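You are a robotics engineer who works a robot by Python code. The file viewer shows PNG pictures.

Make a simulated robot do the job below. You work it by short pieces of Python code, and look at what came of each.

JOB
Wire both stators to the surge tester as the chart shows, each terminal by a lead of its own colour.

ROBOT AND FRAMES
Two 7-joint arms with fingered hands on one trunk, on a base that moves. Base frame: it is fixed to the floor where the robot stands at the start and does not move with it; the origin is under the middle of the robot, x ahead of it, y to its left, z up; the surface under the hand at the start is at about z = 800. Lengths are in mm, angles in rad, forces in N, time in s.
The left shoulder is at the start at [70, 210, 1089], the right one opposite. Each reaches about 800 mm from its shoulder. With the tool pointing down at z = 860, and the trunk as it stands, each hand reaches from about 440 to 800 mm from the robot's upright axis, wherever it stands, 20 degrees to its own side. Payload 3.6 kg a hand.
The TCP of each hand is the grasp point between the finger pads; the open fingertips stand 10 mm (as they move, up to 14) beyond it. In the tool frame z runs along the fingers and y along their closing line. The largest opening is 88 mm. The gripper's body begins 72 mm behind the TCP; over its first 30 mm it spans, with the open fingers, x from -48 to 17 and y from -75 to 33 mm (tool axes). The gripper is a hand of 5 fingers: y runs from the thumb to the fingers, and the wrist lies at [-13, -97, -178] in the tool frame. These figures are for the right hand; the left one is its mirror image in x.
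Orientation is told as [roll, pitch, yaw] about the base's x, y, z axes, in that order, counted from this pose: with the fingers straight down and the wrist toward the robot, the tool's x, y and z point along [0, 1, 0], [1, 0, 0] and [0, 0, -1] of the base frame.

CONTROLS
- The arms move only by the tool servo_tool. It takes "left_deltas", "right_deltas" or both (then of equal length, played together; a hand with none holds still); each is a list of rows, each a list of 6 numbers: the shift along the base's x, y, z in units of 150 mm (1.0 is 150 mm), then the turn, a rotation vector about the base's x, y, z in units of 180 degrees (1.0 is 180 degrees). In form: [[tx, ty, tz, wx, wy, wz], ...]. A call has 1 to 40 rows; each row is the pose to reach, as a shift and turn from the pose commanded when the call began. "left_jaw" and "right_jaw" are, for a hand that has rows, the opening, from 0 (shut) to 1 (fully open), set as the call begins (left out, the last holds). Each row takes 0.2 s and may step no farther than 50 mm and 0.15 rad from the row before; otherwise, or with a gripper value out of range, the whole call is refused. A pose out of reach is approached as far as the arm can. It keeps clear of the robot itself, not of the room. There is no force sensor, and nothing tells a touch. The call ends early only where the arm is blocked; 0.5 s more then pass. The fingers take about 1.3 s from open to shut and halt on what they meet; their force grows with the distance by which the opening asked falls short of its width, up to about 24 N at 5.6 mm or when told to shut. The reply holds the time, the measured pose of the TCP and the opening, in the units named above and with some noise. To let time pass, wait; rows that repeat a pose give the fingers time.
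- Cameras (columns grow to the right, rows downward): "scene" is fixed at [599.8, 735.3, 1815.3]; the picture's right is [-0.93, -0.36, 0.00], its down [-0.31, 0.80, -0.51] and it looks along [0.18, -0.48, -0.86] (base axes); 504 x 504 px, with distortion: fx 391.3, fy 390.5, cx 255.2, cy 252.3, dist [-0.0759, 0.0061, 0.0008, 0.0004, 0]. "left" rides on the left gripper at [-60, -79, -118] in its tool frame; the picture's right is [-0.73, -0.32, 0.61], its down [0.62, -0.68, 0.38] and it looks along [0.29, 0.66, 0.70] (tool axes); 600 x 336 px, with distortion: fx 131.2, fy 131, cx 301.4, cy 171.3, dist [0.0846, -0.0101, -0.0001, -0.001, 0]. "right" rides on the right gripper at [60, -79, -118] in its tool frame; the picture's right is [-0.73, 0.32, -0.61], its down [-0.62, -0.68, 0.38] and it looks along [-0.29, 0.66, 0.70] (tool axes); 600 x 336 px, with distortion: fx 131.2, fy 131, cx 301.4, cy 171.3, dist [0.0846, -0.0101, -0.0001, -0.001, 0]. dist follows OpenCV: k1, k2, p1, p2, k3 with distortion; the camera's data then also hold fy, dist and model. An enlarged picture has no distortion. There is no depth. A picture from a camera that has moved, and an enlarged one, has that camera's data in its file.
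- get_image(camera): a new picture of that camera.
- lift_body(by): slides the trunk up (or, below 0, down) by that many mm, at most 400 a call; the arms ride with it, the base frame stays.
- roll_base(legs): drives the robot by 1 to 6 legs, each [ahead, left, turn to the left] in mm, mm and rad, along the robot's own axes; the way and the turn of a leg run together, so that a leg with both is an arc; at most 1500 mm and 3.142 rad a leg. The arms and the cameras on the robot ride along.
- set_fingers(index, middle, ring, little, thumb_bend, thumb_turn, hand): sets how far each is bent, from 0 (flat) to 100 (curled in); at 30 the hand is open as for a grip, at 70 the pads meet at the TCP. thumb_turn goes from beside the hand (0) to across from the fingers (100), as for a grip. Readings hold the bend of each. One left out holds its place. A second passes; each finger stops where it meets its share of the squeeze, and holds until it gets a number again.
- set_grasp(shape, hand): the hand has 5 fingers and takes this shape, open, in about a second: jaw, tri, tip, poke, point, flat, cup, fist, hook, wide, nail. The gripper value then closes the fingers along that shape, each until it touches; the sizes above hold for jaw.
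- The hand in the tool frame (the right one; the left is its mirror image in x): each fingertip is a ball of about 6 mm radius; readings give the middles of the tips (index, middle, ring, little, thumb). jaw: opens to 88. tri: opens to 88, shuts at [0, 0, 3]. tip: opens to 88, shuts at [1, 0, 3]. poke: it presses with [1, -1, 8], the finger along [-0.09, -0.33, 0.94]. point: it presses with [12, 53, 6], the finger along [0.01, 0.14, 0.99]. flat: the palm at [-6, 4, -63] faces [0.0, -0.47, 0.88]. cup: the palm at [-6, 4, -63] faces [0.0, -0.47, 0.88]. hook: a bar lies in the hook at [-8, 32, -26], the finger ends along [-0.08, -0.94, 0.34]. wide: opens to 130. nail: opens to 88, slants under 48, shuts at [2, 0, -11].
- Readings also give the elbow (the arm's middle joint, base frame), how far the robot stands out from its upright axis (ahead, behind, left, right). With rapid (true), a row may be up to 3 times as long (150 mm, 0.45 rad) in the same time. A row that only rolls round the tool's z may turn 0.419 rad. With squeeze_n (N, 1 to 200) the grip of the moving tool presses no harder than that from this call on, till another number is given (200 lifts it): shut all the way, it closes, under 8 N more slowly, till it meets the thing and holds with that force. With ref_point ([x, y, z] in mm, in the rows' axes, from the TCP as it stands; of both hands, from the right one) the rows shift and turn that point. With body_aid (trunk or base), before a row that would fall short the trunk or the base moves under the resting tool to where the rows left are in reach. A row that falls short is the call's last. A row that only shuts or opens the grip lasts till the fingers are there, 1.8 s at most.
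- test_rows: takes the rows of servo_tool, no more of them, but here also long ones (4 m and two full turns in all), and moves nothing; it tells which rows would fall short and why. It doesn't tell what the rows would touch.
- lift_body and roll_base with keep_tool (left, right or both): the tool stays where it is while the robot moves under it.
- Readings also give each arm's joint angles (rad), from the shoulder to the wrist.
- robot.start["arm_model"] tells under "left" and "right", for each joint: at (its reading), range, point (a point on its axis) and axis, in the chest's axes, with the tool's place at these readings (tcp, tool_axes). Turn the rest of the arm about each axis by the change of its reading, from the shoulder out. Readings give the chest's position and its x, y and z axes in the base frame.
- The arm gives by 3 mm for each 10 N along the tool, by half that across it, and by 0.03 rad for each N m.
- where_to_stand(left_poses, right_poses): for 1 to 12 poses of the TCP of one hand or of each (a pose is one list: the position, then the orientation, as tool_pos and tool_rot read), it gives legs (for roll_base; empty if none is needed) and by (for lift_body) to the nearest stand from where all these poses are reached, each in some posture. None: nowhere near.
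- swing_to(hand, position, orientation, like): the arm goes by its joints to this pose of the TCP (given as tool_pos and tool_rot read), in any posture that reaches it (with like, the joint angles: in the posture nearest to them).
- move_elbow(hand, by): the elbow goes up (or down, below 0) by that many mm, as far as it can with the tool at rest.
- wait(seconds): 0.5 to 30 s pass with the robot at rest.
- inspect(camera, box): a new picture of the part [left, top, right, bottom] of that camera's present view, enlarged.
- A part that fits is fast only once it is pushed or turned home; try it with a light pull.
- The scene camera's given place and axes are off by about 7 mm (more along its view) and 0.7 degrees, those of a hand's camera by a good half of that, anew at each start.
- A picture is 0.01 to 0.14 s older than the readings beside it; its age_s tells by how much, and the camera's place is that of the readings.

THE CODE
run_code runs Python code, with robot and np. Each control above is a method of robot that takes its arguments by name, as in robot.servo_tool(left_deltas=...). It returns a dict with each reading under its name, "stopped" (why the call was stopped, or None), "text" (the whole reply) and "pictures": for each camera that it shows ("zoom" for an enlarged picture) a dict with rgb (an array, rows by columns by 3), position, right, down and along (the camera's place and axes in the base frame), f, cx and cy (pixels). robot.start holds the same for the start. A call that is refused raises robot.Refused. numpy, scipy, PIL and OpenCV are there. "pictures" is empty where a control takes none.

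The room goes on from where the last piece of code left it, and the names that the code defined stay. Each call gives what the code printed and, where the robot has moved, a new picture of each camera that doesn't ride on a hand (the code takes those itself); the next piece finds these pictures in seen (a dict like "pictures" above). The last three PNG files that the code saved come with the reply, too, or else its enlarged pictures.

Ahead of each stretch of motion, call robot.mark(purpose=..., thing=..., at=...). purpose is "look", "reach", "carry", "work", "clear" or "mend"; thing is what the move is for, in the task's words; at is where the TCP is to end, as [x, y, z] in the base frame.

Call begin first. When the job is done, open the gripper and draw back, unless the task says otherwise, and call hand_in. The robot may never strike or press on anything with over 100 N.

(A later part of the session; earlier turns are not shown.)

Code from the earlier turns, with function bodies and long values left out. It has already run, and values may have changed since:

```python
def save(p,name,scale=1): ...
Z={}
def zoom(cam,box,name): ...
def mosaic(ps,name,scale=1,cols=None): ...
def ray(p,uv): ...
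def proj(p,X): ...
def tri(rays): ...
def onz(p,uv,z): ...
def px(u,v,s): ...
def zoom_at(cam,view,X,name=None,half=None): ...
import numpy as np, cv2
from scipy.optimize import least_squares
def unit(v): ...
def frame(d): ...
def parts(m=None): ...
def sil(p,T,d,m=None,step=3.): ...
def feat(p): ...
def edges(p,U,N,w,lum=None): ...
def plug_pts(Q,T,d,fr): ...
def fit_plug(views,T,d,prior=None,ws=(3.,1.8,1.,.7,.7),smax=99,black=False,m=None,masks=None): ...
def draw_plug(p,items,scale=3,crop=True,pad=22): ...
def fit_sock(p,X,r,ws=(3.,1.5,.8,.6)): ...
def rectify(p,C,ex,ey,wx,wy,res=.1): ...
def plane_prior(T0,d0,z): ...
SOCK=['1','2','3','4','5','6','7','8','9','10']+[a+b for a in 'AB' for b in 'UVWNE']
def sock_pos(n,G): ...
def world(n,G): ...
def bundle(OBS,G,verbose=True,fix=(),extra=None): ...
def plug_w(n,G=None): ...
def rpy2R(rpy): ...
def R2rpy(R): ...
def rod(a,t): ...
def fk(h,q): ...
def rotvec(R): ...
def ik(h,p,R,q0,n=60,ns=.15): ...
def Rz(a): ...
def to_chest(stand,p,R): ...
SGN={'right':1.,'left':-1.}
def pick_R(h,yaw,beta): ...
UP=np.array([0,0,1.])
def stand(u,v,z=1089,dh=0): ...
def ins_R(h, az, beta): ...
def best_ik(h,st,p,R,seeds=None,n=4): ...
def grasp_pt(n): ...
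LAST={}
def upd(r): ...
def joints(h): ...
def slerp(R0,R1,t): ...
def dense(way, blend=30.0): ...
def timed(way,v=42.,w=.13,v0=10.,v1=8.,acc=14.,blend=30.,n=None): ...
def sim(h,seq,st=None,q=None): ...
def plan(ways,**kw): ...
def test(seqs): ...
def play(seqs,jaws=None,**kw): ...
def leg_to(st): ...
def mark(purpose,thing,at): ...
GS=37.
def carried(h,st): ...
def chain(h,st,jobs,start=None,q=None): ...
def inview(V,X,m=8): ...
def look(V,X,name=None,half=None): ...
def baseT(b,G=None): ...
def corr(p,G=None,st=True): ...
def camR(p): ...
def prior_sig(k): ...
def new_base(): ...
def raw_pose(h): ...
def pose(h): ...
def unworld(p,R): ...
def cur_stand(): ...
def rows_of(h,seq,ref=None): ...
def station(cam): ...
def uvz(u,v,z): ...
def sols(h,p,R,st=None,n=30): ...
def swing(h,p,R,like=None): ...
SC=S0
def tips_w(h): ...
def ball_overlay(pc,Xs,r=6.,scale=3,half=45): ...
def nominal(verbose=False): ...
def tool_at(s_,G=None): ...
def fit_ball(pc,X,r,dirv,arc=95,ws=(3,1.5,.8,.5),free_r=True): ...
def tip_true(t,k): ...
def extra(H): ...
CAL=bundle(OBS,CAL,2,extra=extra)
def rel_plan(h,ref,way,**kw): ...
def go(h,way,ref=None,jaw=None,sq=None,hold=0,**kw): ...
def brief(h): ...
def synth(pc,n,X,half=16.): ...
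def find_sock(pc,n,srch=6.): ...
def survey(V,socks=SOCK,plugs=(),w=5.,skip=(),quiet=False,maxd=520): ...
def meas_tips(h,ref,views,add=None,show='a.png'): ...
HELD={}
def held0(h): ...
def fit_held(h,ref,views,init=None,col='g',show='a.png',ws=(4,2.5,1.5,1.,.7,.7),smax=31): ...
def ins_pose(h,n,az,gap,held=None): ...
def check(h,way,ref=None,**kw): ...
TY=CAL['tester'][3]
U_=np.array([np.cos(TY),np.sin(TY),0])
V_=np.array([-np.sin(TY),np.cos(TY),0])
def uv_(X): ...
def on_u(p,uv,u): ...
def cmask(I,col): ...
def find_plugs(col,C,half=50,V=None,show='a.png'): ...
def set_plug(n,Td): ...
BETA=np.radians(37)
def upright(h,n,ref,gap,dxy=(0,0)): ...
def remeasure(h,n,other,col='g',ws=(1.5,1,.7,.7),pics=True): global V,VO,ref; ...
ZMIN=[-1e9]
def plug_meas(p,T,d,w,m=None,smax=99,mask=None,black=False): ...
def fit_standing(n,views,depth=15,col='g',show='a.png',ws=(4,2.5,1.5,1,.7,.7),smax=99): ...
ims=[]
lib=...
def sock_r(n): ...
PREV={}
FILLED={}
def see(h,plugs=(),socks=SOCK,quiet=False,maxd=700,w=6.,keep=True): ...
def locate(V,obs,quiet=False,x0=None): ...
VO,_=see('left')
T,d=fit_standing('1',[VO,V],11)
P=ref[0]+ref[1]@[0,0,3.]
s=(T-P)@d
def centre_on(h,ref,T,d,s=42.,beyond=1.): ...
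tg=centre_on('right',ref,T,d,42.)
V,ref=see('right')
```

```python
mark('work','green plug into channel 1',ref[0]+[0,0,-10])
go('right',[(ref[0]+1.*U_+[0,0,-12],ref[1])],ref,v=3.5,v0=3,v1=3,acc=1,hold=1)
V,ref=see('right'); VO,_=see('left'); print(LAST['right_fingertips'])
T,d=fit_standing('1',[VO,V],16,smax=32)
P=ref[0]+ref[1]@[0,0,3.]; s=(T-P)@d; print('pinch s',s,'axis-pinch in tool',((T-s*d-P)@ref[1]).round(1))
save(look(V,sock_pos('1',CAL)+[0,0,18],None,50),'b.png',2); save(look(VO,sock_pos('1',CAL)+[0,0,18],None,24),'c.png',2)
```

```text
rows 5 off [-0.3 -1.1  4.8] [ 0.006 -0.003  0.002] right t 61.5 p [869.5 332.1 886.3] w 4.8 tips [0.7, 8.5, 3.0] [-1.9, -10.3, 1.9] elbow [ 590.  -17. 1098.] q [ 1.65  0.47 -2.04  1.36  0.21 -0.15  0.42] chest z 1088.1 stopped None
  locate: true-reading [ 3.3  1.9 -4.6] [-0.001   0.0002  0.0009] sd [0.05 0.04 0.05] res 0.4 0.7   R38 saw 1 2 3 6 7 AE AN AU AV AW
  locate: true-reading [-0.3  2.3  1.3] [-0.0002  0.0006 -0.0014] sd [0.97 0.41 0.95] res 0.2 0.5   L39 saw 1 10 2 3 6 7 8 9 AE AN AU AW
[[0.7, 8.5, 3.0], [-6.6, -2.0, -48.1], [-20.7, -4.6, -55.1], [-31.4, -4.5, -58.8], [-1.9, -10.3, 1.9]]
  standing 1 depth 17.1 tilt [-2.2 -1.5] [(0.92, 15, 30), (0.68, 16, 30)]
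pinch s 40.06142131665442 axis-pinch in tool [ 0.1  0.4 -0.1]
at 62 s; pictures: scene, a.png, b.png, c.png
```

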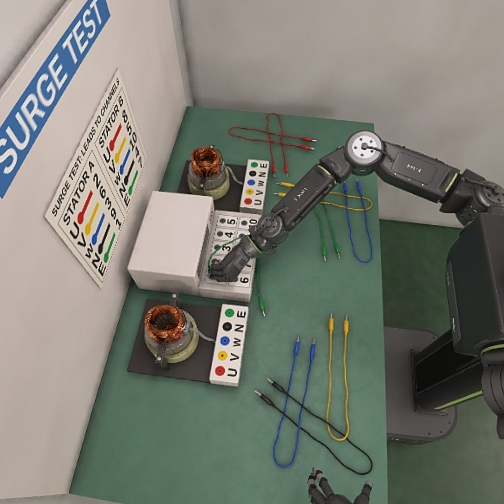

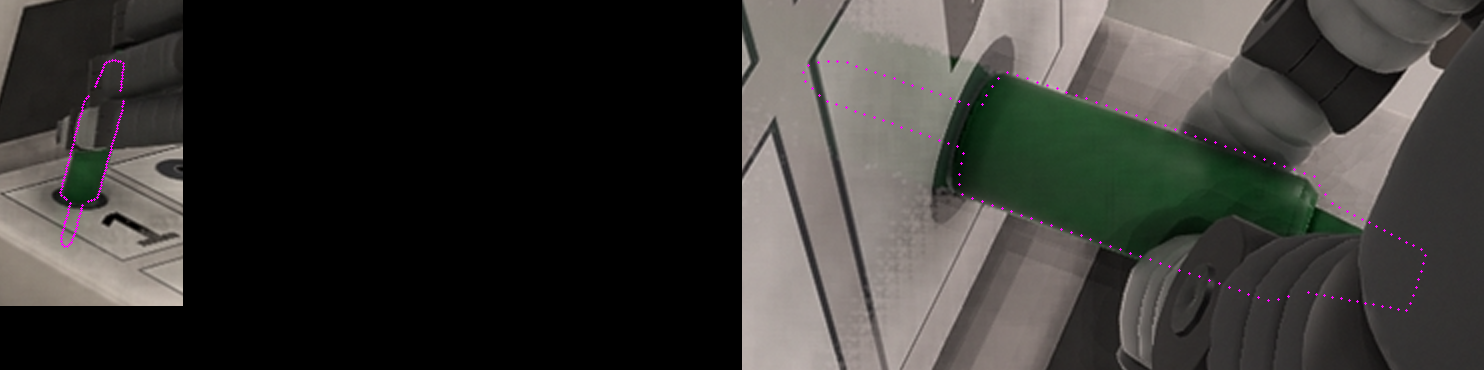

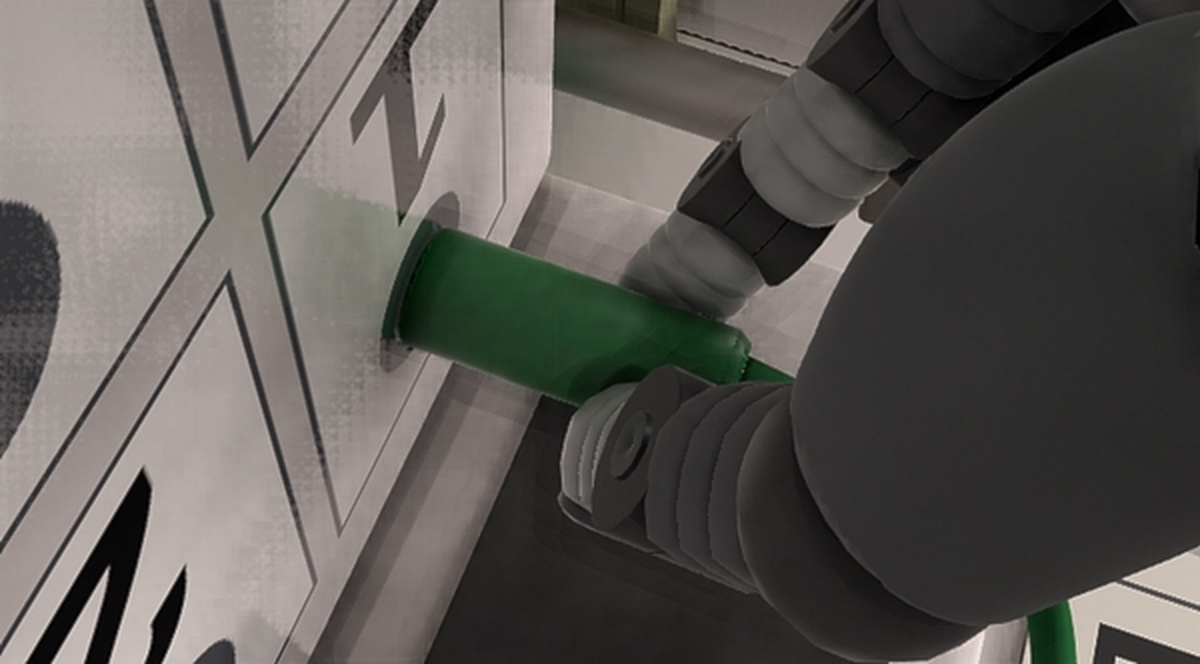

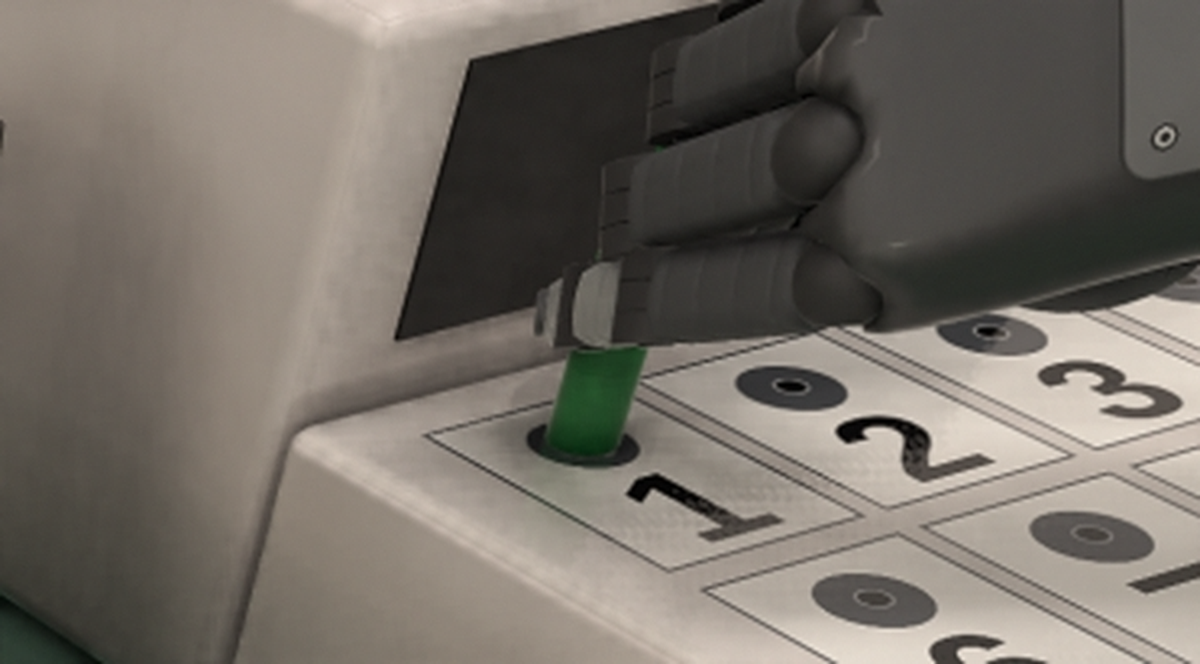

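```python
def gap_view(VV,n,half=22):
    return corr(look(VV,sock_pos(n,CAL)+[0,0,3],None,half))['rgb']
ims=[gap_view(V,'1')]; z0=ref[0][2]
go('right',[(ref[0]+[0,0,-2.5],ref[1])],ref,v=3.5,v0=3,v1=3,acc=1,hold=1)
V,ref=see('right'); ims.append(gap_view(V,'1')); print(ref[0][2]-z0,LAST['right_fingertips']); T,d=fit_standing('1',[V],17.5,ws=(1.5,1,.7),show=None)
go('right',[(ref[0]+[0,0,10.],ref[1])],ref,v=3.5,v0=3,v1=3,acc=1,hold=1)
V,ref=see('right'); ims.append(gap_view(V,'1')); print(ref[0][2]-z0,LAST['right_fingertips']); T,d=fit_standing('1',[V],17.5,ws=(1.5,1,.7),show=None)
mosaic(ims,'a.png',1)
```

```text
rows 2 off [-1.2  2.  -0.2] [-0.002 -0.002 -0.001] right t 62.3 p [868.3 334.1 883.6] w 4.7 tips [0.3, 8.1, 4.0] [-1.9, -10.3, 1.9] elbow [ 588.  -20. 1096.] q [ 1.64  0.47 -2.04  1.36  0.21 -0.15  0.42] chest z 1088.0 stopped None
  locate: true-reading [ 4.1 -0.1 -2.9] [0.0015 0.0003 0.0011] sd [0.05 0.04 0.05] res 0.3 1.0   R40 saw 1 2 3 6 7 AE AN AU AV AW
-1.0374351873358592 [[0.3, 8.1, 4.0], [-6.6, -2.0, -48.1], [-20.7, -4.6, -55.1], [-31.4, -4.5, -58.8], [-1.9, -10.3, 1.9]]
  standing 1 depth 17.7 tilt [-2.5  0.2] [(1.03, 30, 61)]
rows 4 off [ 1.1 -0.3 -5.9] [-0.004  0.006  0.001] right t 63.3 p [869.4 333.8 887.7] w 4.6 tips [0.3, 8.1, 4.0] [0.4, -10.1, 1.6] elbow [ 591.  -21. 1104.] q [ 1.67  0.47 -2.06  1.37  0.23 -0.15  0.42] chest z 1087.9 stopped None
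  locate: true-reading [ 3.7  0.4 -3.7] [ 0.0005 -0.0001  0.0007] sd [0.05 0.04 0.05] res 0.2 0.6   R41 saw 1 2 3 6 7 AE AN AU AV AW
2.273626837915458 [[0.3, 8.1, 4.0], [-6.6, -2.0, -48.1], [-20.7, -4.6, -55.1], [-31.4, -4.5, -58.8], [0.4, -10.1, 1.6]]
  standing 1 depth 17.7 tilt [-2.  -0.3] [(0.5, 38, 63)]
at 63 s; pictures: scene, a.png
```

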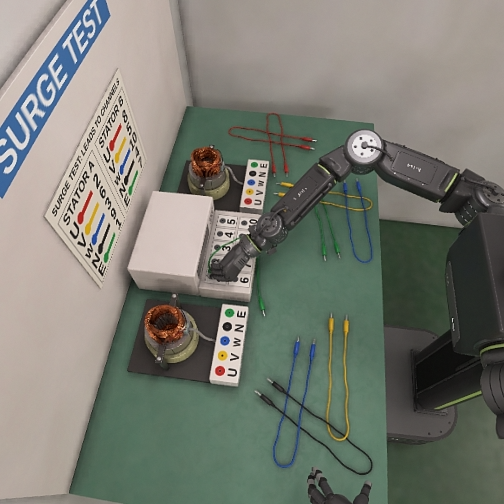

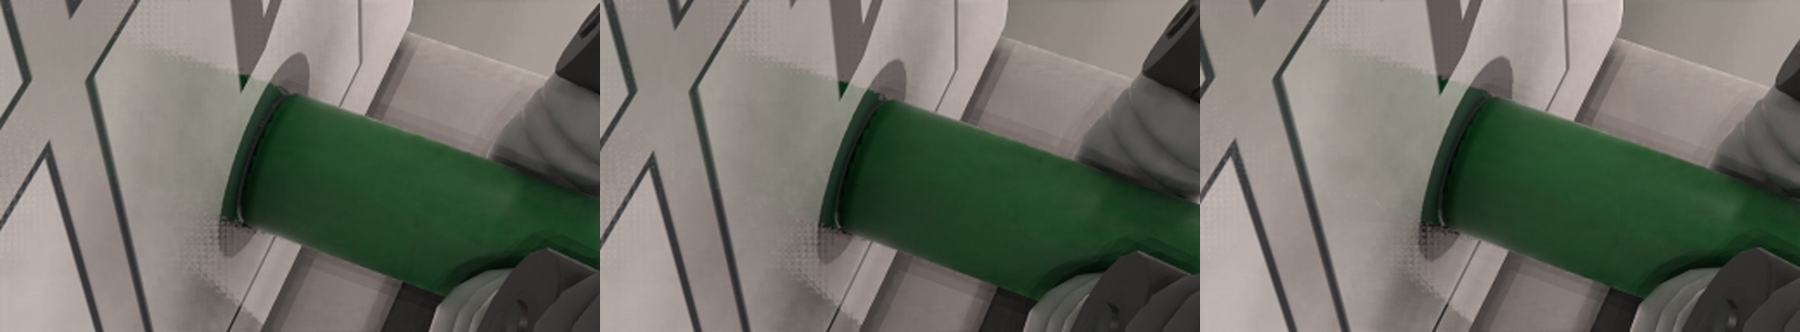

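```python
FILLED['1']='g'
F=find_plugs('g',[700,330],show=None); save(look(SC,np.array([780,220,850.]),None,80),'a.png',2); save(VO,'b.png',2)
```

```text
0 tip [704.6 370.4 802.3] u,v 772 192 yaw rel 110.0 [(0.5, 124, 134)]
at 63 s; pictures: a.png, b.png
```

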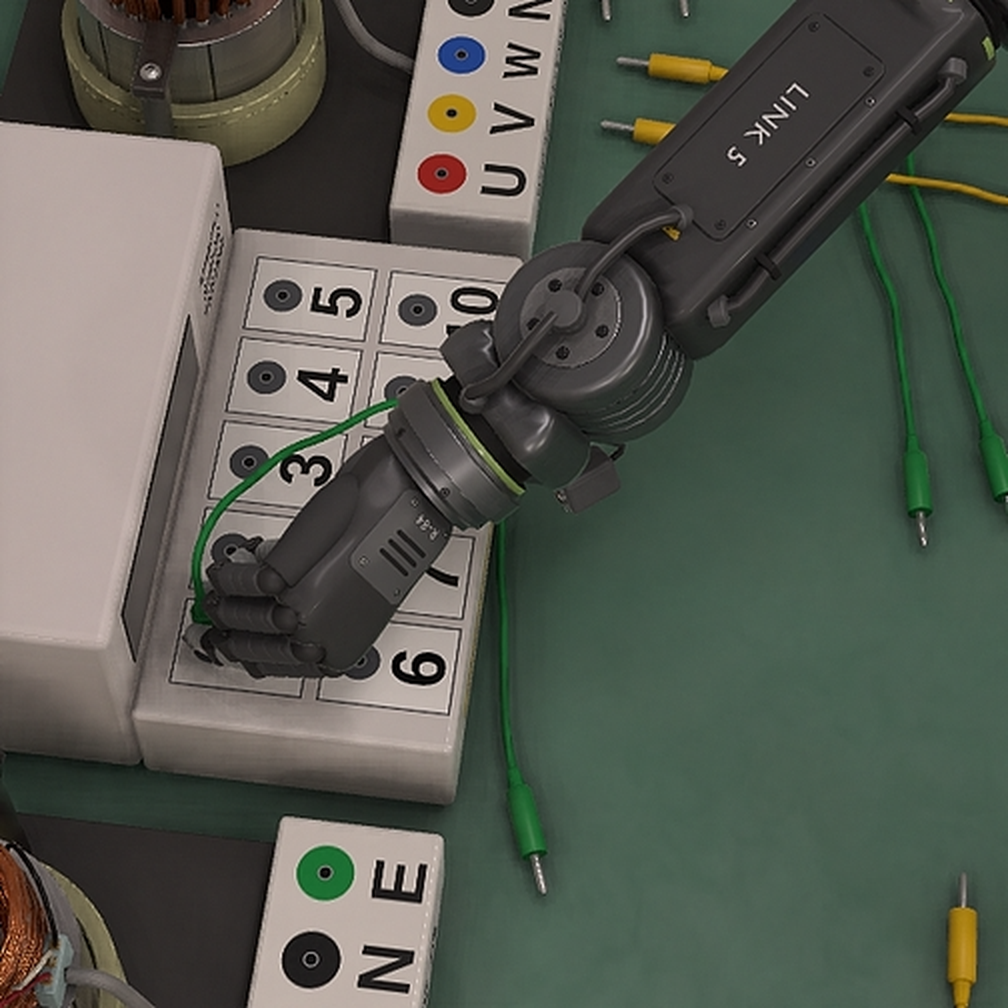

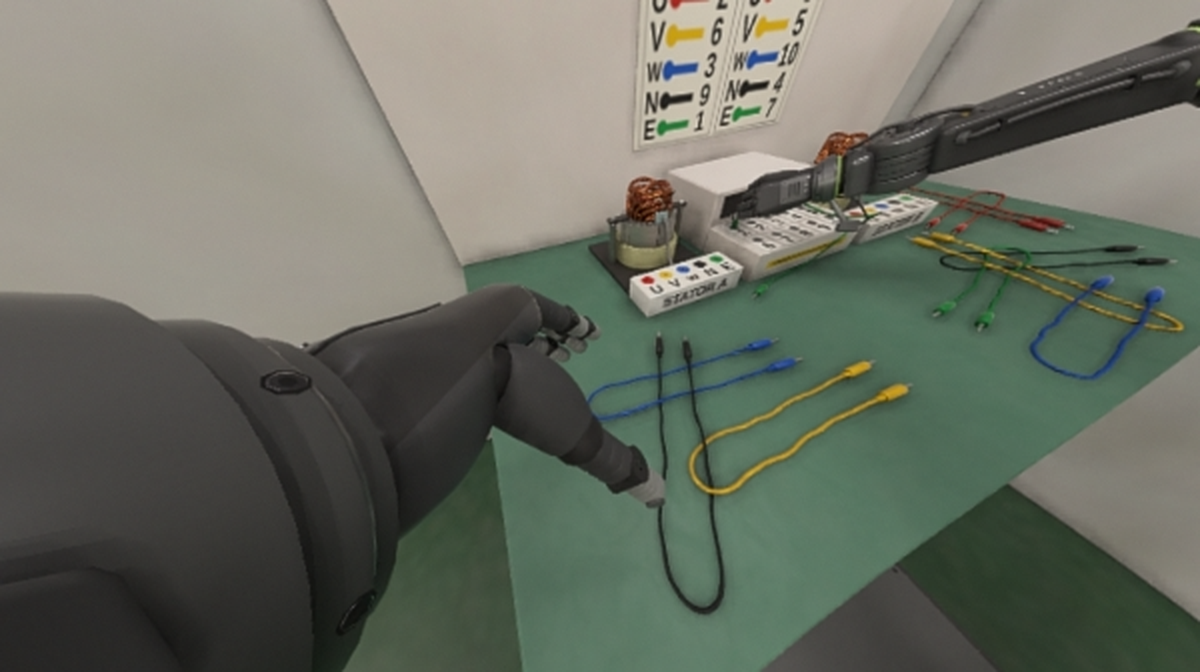

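```python
lib=r'''
HS={'itip':([0,18,3],6.5),'idip':([0,25,-9],6.5),'ipip':([1,30,-26],7),'iph':([4,28,-42],8),'imcp':([6,24,-58],11),'mpip':([-8,30,-27],7),'rpip':([-22,28,-31],7),'lpip':([-35,24,-40],7),'mdip':([-8,7,-24],6.5),'rdip':([-22,4,-29],6.5),'ldip':([-33,2,-37],6.5),'mmcp':([-9,24,-60],12),'rmcp':([-23,22,-63],12),'lmcp':([-36,18,-68],12),
'ttip':([0,-18.5,2],7.5),'tip_':([0,-31,-12],7.5),'tmcp':([0,-37,-36],10),'thenar':([3,-34,-58],15),'palm':([-13,-5,-85],34),'cuff':([-13,-55,-122],42),'wrist':([-13,-97,-178],56),'cam':([63,-87,-127],22),'brk':([35,-75,-135],12)}
def clearance(h,p,R,skip=(),table=False,top=3):
    out=[]; zt=CAL['zt'][0]
    BX={'panel':(817,957,-106,155,61),'tback':(957,1140,-106,155,141),'blkA':(816,887,188,390,46),'blkB':(817,887,-338,-138,46),'statA':(915,1040,205,370,165),'statB':(915,1040,-320,-155,165)}
    if table: BX['table']=(440,1200,-640,800,0)
    for n,(c,r) in HS.items():
        X=p+R@(np.array(c)*[SGN[h],1,1]); q=np.array([X@U_,X@V_,X[2]-zt])
        for b,(u0,u1,v0,v1,z1) in BX.items():
            e=np.maximum(np.array([u0,v0,-50])-q,q-[u1,v1,z1]); out.append(((np.linalg.norm(np.maximum(e,0)) if e.max()>0 else e.max())-r,n,b))
        for m in FILLED:
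            if m in skip: continue
            S=sock_pos(m,CAL)
            for z0,z1,rr in ((0,32,6),(32,44,4)): out.append((np.linalg.norm(X-(S+[0,0,np.clip(X[2]-S[2],z0,z1)]))-r-rr,n,m))
    out.sort(); return [(round(float(a),1),b,c) for a,b,c in out[:top]]
def pick_pose(h,n,s=None,dyaw=0.,beta=None):
    T,d=plug_w(n); pg=T-(s or GS)*d; R=pick_R(h,np.arctan2(d[1],d[0])+np.radians(dyaw),beta or BETA); p=pg-R@[0,-.7,3.]; p[2]=CAL['zt'][0]+10.7; return p,R
'''
open('lib12.py','w').write(lib); exec(lib)
set_plug('g2a_2',F[0])
for s_ in (37,32):
    for dy in (0,-15,-25,-35,-45):
        print(s_,dy,clearance('right',*pick_pose('right','g2a_2',s_,dy)))
```

```text
37 0 [(-22.1, 'lmcp', 'panel'), (-21.3, 'rmcp', 'panel'), (-18.7, 'mmcp', 'panel')]
37 -15 [(-8.6, 'mmcp', 'panel'), (-7.8, 'mpip', 'panel'), (-7.7, 'rmcp', 'panel')]
37 -25 [(-4.2, 'ipip', 'panel'), (-3.5, 'mpip', 'panel'), (-2.6, 'iph', 'panel')]
37 -35 [(-0.4, 'ipip', 'panel'), (1.6, 'mpip', 'panel'), (2.4, 'iph', 'panel')]
37 -45 [(4.2, 'ipip', 'panel'), (5.2, 'idip', 'panel'), (7.4, 'mpip', 'panel')]
32 0 [(-20.4, 'lmcp', 'panel'), (-19.5, 'rmcp', 'panel'), (-17.0, 'mmcp', 'panel')]
32 -15 [(-6.9, 'mmcp', 'panel'), (-6.1, 'mpip', 'panel'), (-6.0, 'rmcp', 'panel')]
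32 -25 [(-2.5, 'ipip', 'panel'), (-1.8, 'mpip', 'panel'), (-0.9, 'iph', 'panel')]
32 -35 [(1.3, 'ipip', 'panel'), (3.3, 'mpip', 'panel'), (4.1, 'iph', 'panel')]
32 -45 [(5.9, 'ipip', 'panel'), (6.9, 'idip', 'panel'), (9.2, 'mpip', 'panel')]
at 63 s; pictures: none, as the robot has not moved
```

```python
set_plug('g2a_2',F[0]); T,d=plug_w('g2a_2'); nrm=np.cross(d,UP)
Rr=pick_R('right',TY+np.radians(88),BETA); it=T-42*d+15.5*nrm; it[2]=CAL['zt'][0]+9.5; pr=it-Rr@[0,33.5,4.]
print(uv_(it),uv_(pr),clearance('right',pr,Rr))
f=unit(ref[1][:,2]*[1,1,0]); mark('clear','green plug in channel 1',ref[0]-40*f+[0,0,20])
go('right',[(ref[0]+[0,0,-1.5],ref[1]),(ref[0]-40*f+[0,0,20],ref[1])],ref,jaw=.62,v0=2,acc=9,v1=20,blend=0)
mark('reach','green lead, second plug',pr)
p0,R0_=pose('right'); ref=(p0+[3,0,-3.5],R0_)
way=[(uvz(770,130,925),slerp(R0_,Rr,.55)),(pr+[0,0,60]-8*U_,Rr),(pr+[0,0,20],Rr)]
print(min(clearance('right',p,R,top=1) for p,R in timed([ref]+way)))
if check('right',way,ref): go('right',way,ref,v0=20,v1=3,acc=10,hold=1)
V,ref=see('right',['b2a','b2b']); print(LAST['right_fingertips'],(ref[0]-pr).round(1))
F=find_plugs('g',[700,330],show=None); save(look(SC,np.array([740,300,850.]),None,55),'a.png',2)
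```

```text
[801.3 158.3   9.5] [767.8 157.   12.7] [(12.8, 'ipip', 'panel'), (13.0, 'mpip', 'panel'), (14.0, 'iph', 'panel')]
rows 4 off [ 1.1 -0.8  1.2] [ 0.001 -0.003 -0.004] right t 64.6 p [831.2 325.4 908.9] w 51.0 tips [0.2, 31.6, 4.3] [0.3, -32.7, 3.0] elbow [ 582.  -49. 1123.] q [ 1.75  0.56 -2.07  1.6   0.24 -0.28  0.42] chest z 1088.1 stopped None
[(12.8, 'ipip', 'panel')]
20 {'err': 0.0, 'margin': 0.52, 'end': 0.64, 'elbow_min': 989, 'q': [1.15, 0.69, -1.45, 1.83, 0.68, -0.78, 1.63]} every row is in reach
rows 22 off [0.6 0.3 1.1] [-0.002 -0.    -0.   ] right t 69.2 p [706.  335.2 833.5] w 55.8 tips [-0.1, 33.3, 3.1] [0.8, -33.8, 3.5] elbow [ 566.  -84. 1025.] q [ 1.31  0.69 -1.63  1.86  0.66 -0.72  1.78] chest z 1087.6 stopped None
  locate: true-reading [ 1.5  2.3 -2.5] [ 0.0011 -0.0003  0.0025] sd [0.07 0.1  0.1 ] res 0.3 0.8   R42 saw 1 2 3 4 7 8 AE AN AU AV AW b2a
[[-0.1, 33.3, 3.1], [-8.4, -2.6, -39.9], [-21.2, -6.2, -46.9], [-30.7, -7.3, -51.5], [0.8, -33.8, 3.5]] [-1.   2.6 22. ]
0 tip [704.4 370.3 802.3] u,v 772 192 yaw rel 109.4 [(0.51, 120, 133)]
at 69 s; pictures: scene, a.png
```

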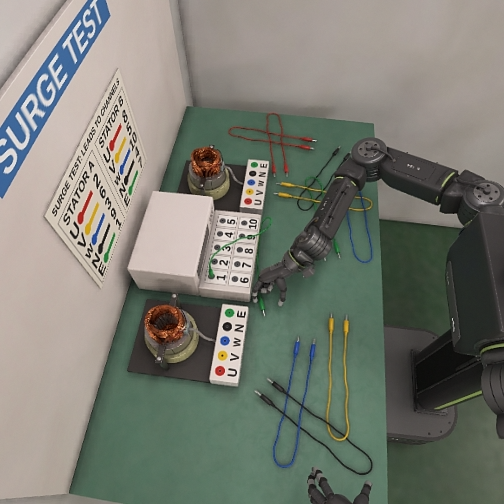

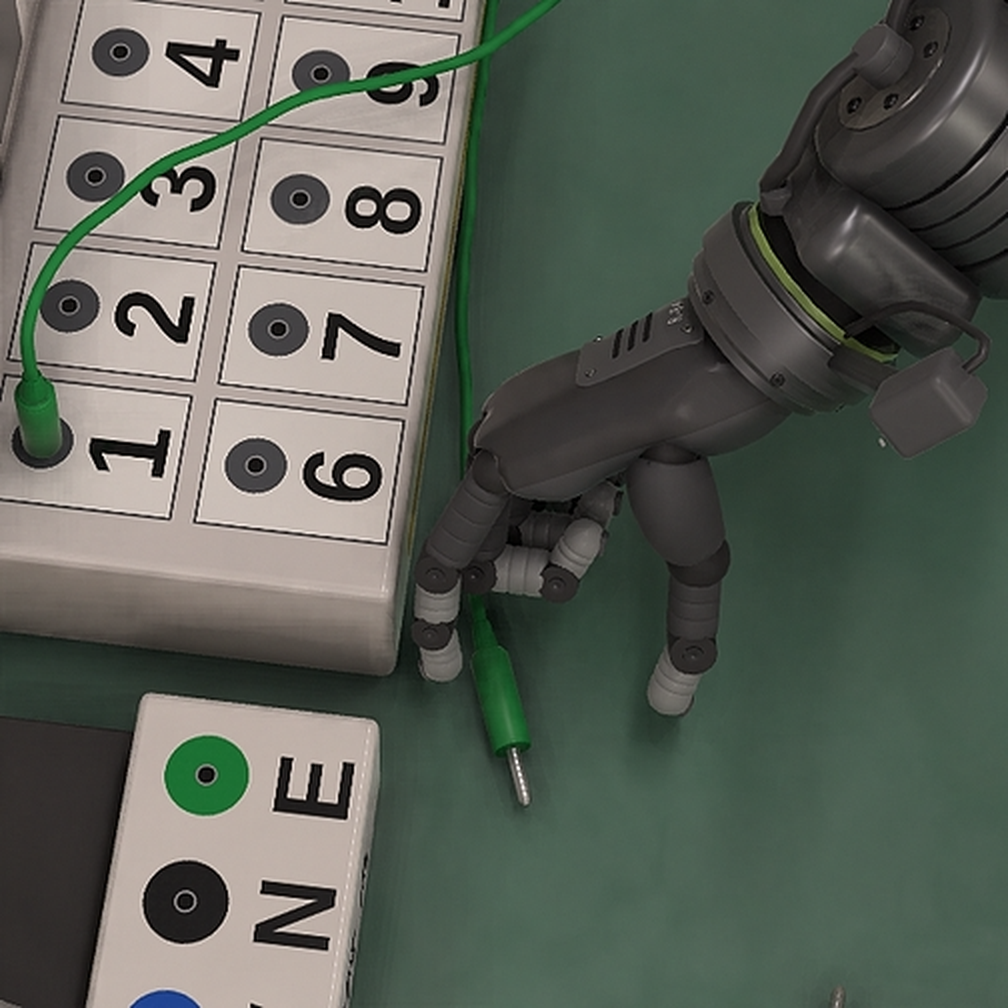

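```python
mark('work','green lead, second plug raked clear of the tester',pr-42*U_)
pr2=pr-[0,0,.8]
go('right',[(pr2,Rr),(pr2-42*U_,Rr)],ref,v=10,v0=6,v1=4,acc=6,blend=6)
V,ref=see('right',['b2a','b2b']); print(uv_(ref[0]))
F=find_plugs('g',[680,330],show=None); save(look(SC,np.array([700,330,800.]),None,45),'a.png',2)
```

```text
rows 7 off [ 0.3 -1.7 -0.5] [ 0.002 -0.003  0.   ] right t 71.0 p [666.5 320.9 810.2] w 55.7 tips [0.1, 33.9, 3.4] [0.8, -33.8, 3.5] elbow [ 548. -103. 1001.] q [ 1.21  0.75 -1.62  2.    0.49 -0.78  1.88] chest z 1087.5 stopped None
  locate: true-reading [ 0.7  2.5 -2.8] [-0.0013  0.0011  0.0036] sd [0.06 0.1  0.09] res 0.5 1.0   R43 saw 1 2 3 4 6 7 8 9 AE AN AU AV AW b2a b2b
[724.9 155.6  11.1]
0 tip [663.8 354.  802.3] u,v 729 186 yaw rel 119.8 [(0.27, 88, 114)]
at 71 s; pictures: scene, a.png
```

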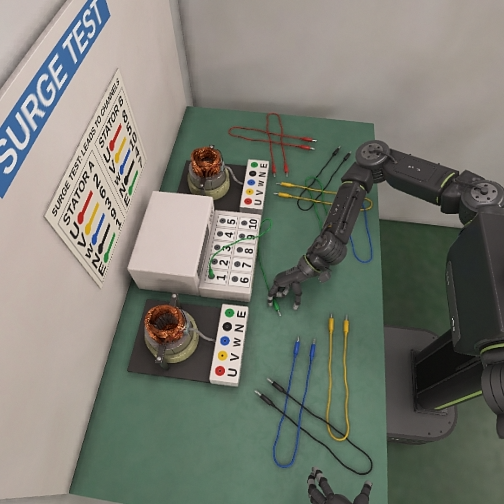

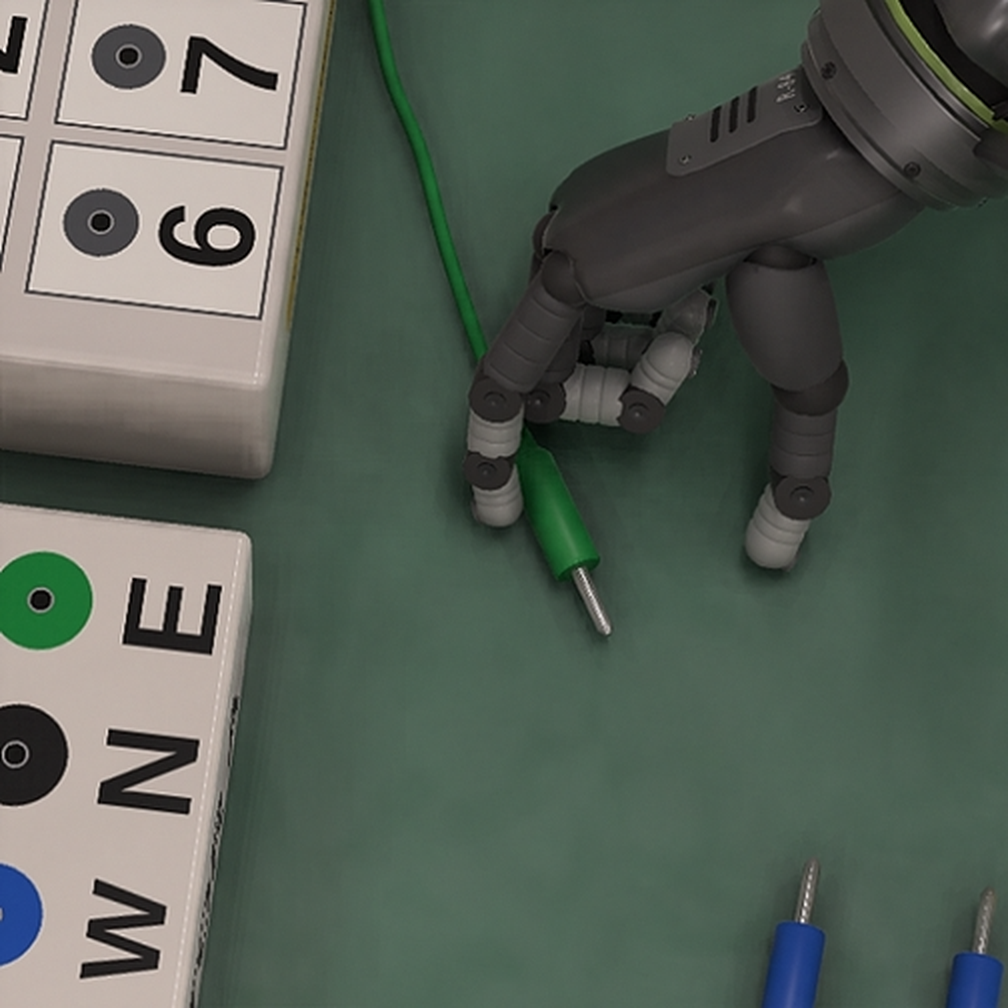

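```python
set_plug('g2a_3',F[0]); BETA=np.radians(39); GS=38.
pp,Rp=pick_pose('right','g2a_3'); print(clearance('right',pp,Rp))
mark('reach','green lead, second plug',pp)
way=[(pp+[0,0,3],Rp)]
if clearance('right',pp,Rp)[0][0]>3 and check('right',way,ref):
    go('right',[(ref[0]+[0,0,2]+8*U_,ref[1])]+way,ref,jaw=.4,v0=6,v1=3,acc=8,hold=1)
    V,ref=see('right',['b2a','b2b']); VO,_=see('left',['b2a','b2b','y2a'])
    def refit_lying(n,views,col,smax=99,show='a.png'):
        T0,d0=plug_w(n); pcs=[corr(look(VV,T0-25*d0,None,35 if VV is SC else 48)) for VV in views]
        T,d,q=fit_plug(pcs,T0,d0,lambda T,d:np.r_[(T-T0)[:2]/8,(T[2]-T0[2])/.5,(d-d0)[:2]/.2,d[2]/.02],ws=(4,2.5,1.5,1,.7,.7),smax=smax,black=col=='k')
        print('  lying',n,'moved',(T-T0).round(1),round(np.degrees(np.cross(d0,d)[2]),1),'slope',round(d[2],3),q); set_plug(n,(T,d))
        if show: mosaic([draw_plug(pc,[(T,d)],2,pad=40)[:660,:800] for pc in pcs],show)
    refit_lying('g2a_3',[SC,V],'g'); pp,Rp=pick_pose('right','g2a_3'); print((ref[0]-pp).round(1),rotvec(ref[1]@Rp.T).round(3))
```

```text
[(4.9, 'lmcp', 'panel'), (7.2, 'palm', 'panel'), (8.0, 'rmcp', 'panel')]
7 {'err': 0.0, 'margin': 0.57, 'end': 0.84, 'elbow_min': 1002, 'q': [1.35, 0.67, -1.73, 1.55, 1.95, -0.46, 0.24]} every row is in reach
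rows 11 off [-1.2  1.  -1. ] [-0.004  0.005  0.002] right t 73.4 p [689.9 324.1 811.8] w 35.6 tips [-0.1, 23.3, 2.7] [-0.4, -23.8, 2.1] elbow [ 569.  -79. 1044.] q [ 1.4   0.67 -1.8   1.57  2.   -0.42  0.23] chest z 1092.6 stopped None
  locate: true-reading [ 0.9  1.2 -3. ] [0.0012 0.0002 0.0011] sd [0.12 0.1  0.1 ] res 0.5 1.6   R44 saw 1 2 6 AE AN AU AV AW b2a b2b
  locate: true-reading [-1.8  1.9  0.8] [ 0.0008 -0.0008 -0.0011] sd [0.57 0.4  0.56] res 0.2 0.9   L45 saw 1 2 3 4 6 7 8 9 AE AN AU AW b2a b2b y2a
  lying g2a_3 moved [-1.8 -1.   0.1] 0.7 slope 0.01 [(0.5, 104, 135), (0.65, 70, 113)]
[0.5 0.4 1.8] [-0.001  0.005 -0.012]
at 73 s; pictures: scene, a.png
```

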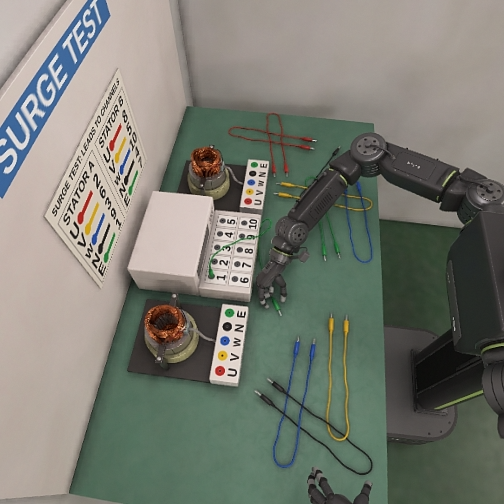

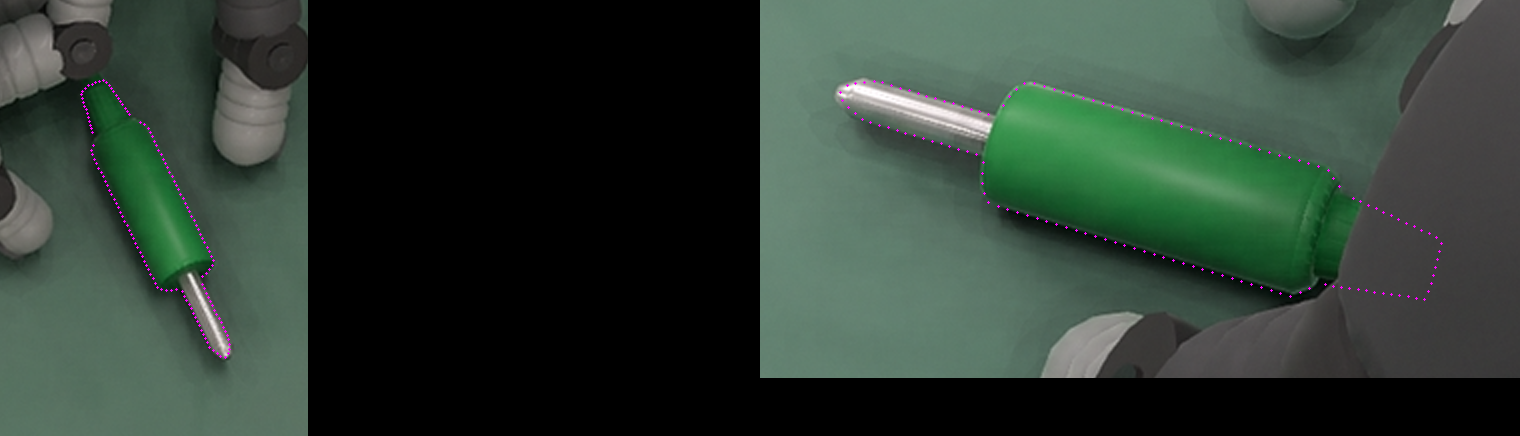

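```python
go('right',[(pp+[0,0,-.4],Rp)],ref,jaw=0.,sq=5,v0=3,v1=3,hold=4)
V,ref=see('right',['b2a','b2b']); print('tcp above table',ref[0][2]-CAL['zt'][0],LAST['right_fingertips'],LAST['right_gripper_width'],LAST['time_s'])
ZMIN[0]=-1e9; HELD.pop('right',None); T,d=fit_held('right',ref,[SC,VO,V])
```

```text
rows 5 off [1.  1.4 0.7] [ 0.001 -0.002 -0.001] right t 74.9 p [690.4 325.1 810.3] w 7.2 tips [0.2, 11.1, 4.1] [0.7, -11.3, 3.4] elbow [ 568.  -78. 1039.] q [ 1.39  0.67 -1.79  1.57  2.   -0.42  0.21] chest z 1092.7 stopped None
  locate: true-reading [ 0.2  0.9 -3.7] [-0.     -0.0005  0.0013] sd [0.12 0.1  0.1 ] res 0.5 1.5   R46 saw 1 2 6 AE AN AU AV AW b2a b2b
tcp above table 10.343708109294539 [[0.2, 11.1, 4.1], [-7.0, -3.2, -40.2], [-21.2, -6.2, -46.9], [-30.7, -7.3, -51.5], [0.7, -11.3, 3.4]] 7.2 74.9
  held: tip [28.1  1.6 27.8] beta 38.5 skew 2.8 s 37.4 centre [-1.2 -0.2  4.5] [(0.38, 54, 61), (0.45, 43, 52), (0.48, 49, 69)]
at 75 s; pictures: scene
```

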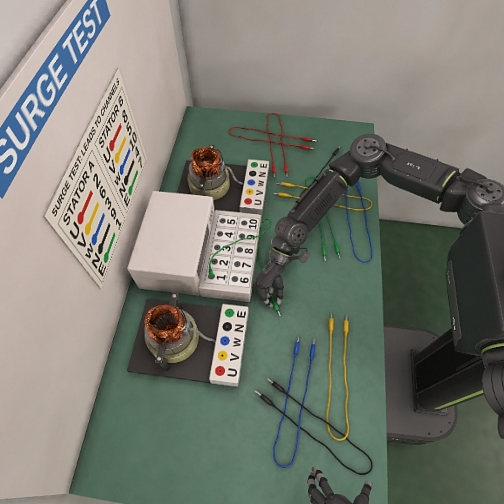

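```python
pi_,Ri=ins_pose('right','AE',-8,6); print(clearance('right',*ins_pose('right','AE',-8,-18)))
mark('carry','green lead, second plug to stator A terminal E',ins_pose('right','AE',-8,-18)[0])
way=[(ref[0]+[0,0,22],ref[1]),(ref[0]-25*U_+30*V_+[0,0,75],slerp(ref[1],Ri,.3)),(pi_-35*U_+[0,0,22],slerp(ref[1],Ri,.92)),(pi_,Ri)]
kw=dict(v=34,w=.115,v0=5,acc=8,v1=3)
print(min(clearance('right',p,R,top=1) for p,R in timed([ref]+way,**kw)))
if check('right',way,ref,**kw):
    go('right',way,ref,hold=1,**kw); print(LAST['right_fingertips'])
    V,ref=see('right'); VO,_=see('left',['b2a','b2b','y2a'])
    T,d=fit_held('right',ref,[VO,V]); print((T-sock_pos('AE',CAL)).round(2),d.round(3))
    save(V,'b.png',2); save(look(VO,ref[0],None,60),'c.png',2)
```

```text
[(11.8, 'itip', 'blkA'), (13.2, 'ttip', 'blkA'), (18.9, 'idip', 'blkA')]
[(5.5, 'lmcp', 'panel')]
21 {'err': 0.0, 'margin': 0.67, 'end': 0.75, 'elbow_min': 1038, 'q': [1.56, 0.34, -1.81, 1.51, 0.67, -0.57, -0.06]} every row is in reach
rows 22 off [-1.2 -0.5 -0.7] [ 0.002  0.004 -0.004] right t 79.5 p [784.2 407.7 890.3] w 7.3 tips [0.9, 9.7, 2.6] [0.8, -9.9, 3.0] elbow [ 587.   39. 1140.] q [ 1.77  0.27 -2.11  1.54  0.56 -0.45  0.34] chest z 1093.8 stopped None
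[[0.9, 9.7, 2.6], [-6.6, -3.2, -44.2], [-21.5, -6.1, -50.5], [-31.2, -5.8, -56.5], [0.8, -9.9, 3.0]]
  locate: true-reading [ 3.   1.4 -4. ] [0.0006 0.0009 0.0015] sd [0.14 0.06 0.07] res 0.3 0.7   R47 saw 1 6 AE AN AU AV AW
  locate: true-reading [-1.6  1.1  0.2] [ 0.0009 -0.0013 -0.0012] sd [0.59 0.35 0.55] res 0.2 0.7   L48 saw 6 7 9 AE AN AU AW BU b2a b2b y2a
  held: tip [30.4  2.7 25.2] beta 31.8 skew 3.0 s 37.7 centre [-1.6  0.7  5.4] [(0.47, 47, 61), (0.57, 48, 68)]
[-2.18  0.78  4.72] [-0.122 -0.009 -0.993]
at 79 s; pictures: scene, a.png, b.png, c.png
```

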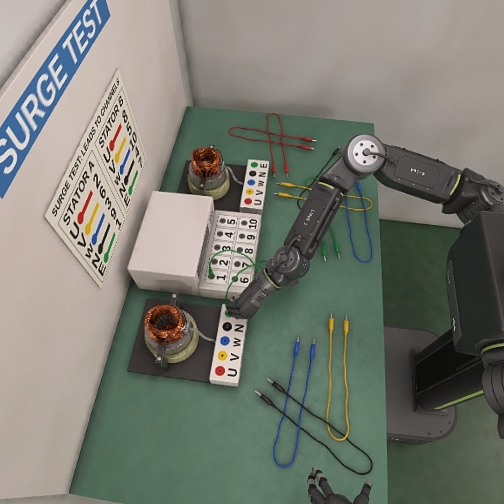

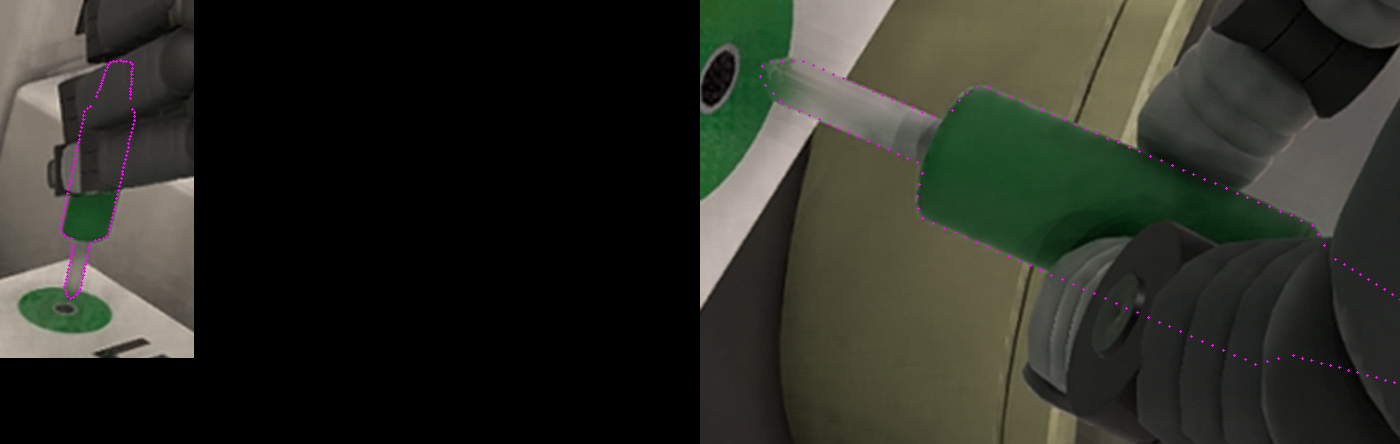

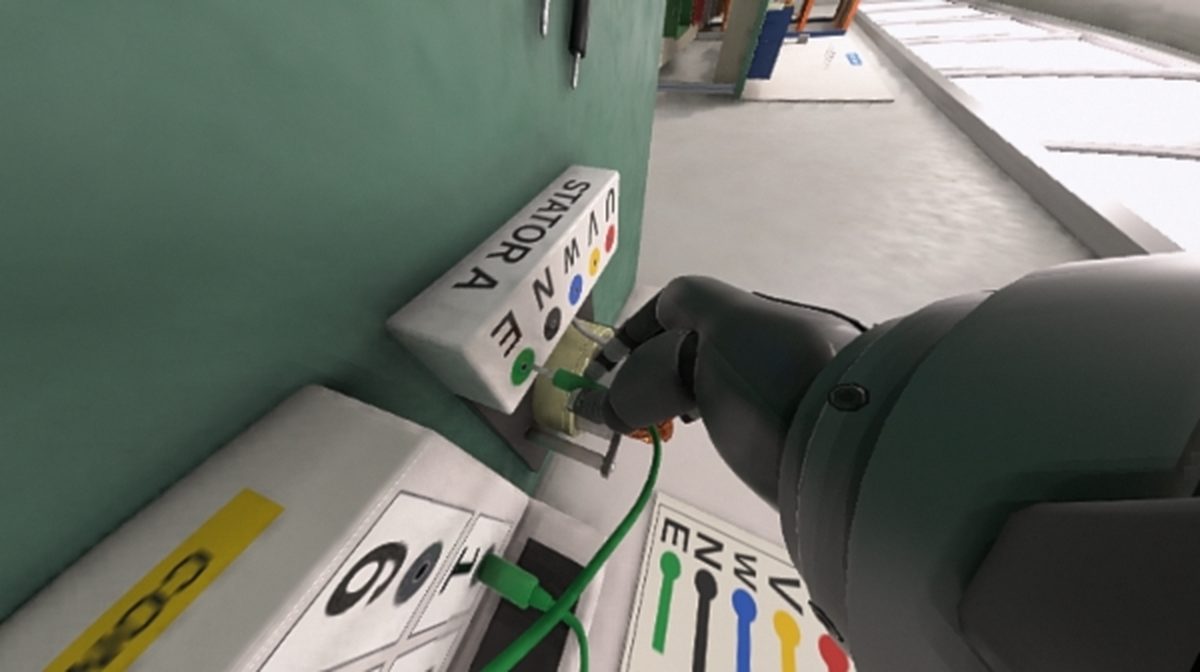

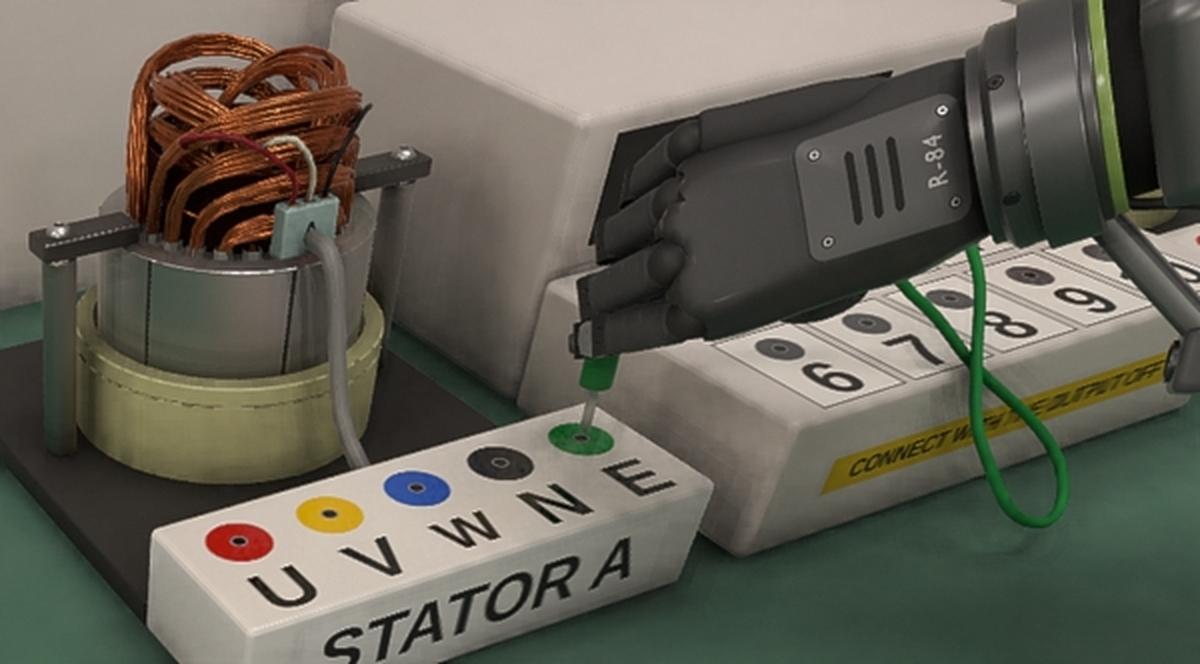

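```python
OTHER={'right':'left','left':'right'}
def measure(h,n,col,ws=(2.5,1.5,1,.7,.7),scene=False,plugs=(),other=True):
    global V,VO,ref
    V,ref=see(h,quiet=True); views=[V]
    if other: VO,_=see(OTHER[h],plugs,quiet=True); views=[VO,V]
    if scene: views=[SC]+views
    S=sock_pos(n,CAL); ZMIN[0]=S[2]+.7; T,d=fit_held(h,ref,views,ws=ws,col=col); ZMIN[0]=-1e9
    print('  tip-socket',(T-S).round(2),'dir',d.round(3),'sd',V.get('sd',np.zeros(3)).round(2),'w',LAST[h+'_gripper_width'],'t',LAST['time_s']); return T,d
def centre(h,n,col,T,**kw):
    S=sock_pos(n,CAL)
    for it in range(4):
        e=(T-S); lat=np.linalg.norm(e[:2])
        if lat<.65 and e[2]<3.5: return T,True
        g=min(e[2],max(1.2,e[2]-3.)) if lat>1.2 else min(e[2]-.5,.3)
        go(h,[upright(h,n,ref,g)],ref,v0=2.5,v1=2,acc=3,hold=1)
        T,d=measure(h,n,col,**kw)
    return T,np.linalg.norm((T-S)[:2])<.8
mark('work','green plug into stator A terminal E',upright('right','AE',ref,-18)[0])
T,ok=centre('right','AE','g',T,plugs=['b2a','b2b']); print(ok)
save(look(V,sock_pos('AE',CAL)+[0,0,12],None,45),'b.png',2)
```

```text
rows 8 off [-0.1  0.1  0.2] [ 0.003 -0.003  0.007] right t 81.2 p [781.5 406.7 887.1] w 7.3 tips [0.9, 9.7, 2.6] [0.8, -9.9, 3.0] elbow [ 592.   25. 1115.] q [ 1.68  0.32 -2.02  1.6   0.31 -0.57  0.38] chest z 1093.8 stopped None
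  held: tip [30.6  2.4 25.3] beta 31.0 skew 2.2 s 37.8 centre [-1.8  1.   5.9] [(0.26, 43, 54), (0.52, 51, 70)]
  tip-socket [-0.4  -0.38  2.08] dir [-0.009 -0.014 -1.   ] sd [0.11 0.06 0.06] w 7.3 t 81.2
True
at 81 s; pictures: scene, a.png, b.png
```

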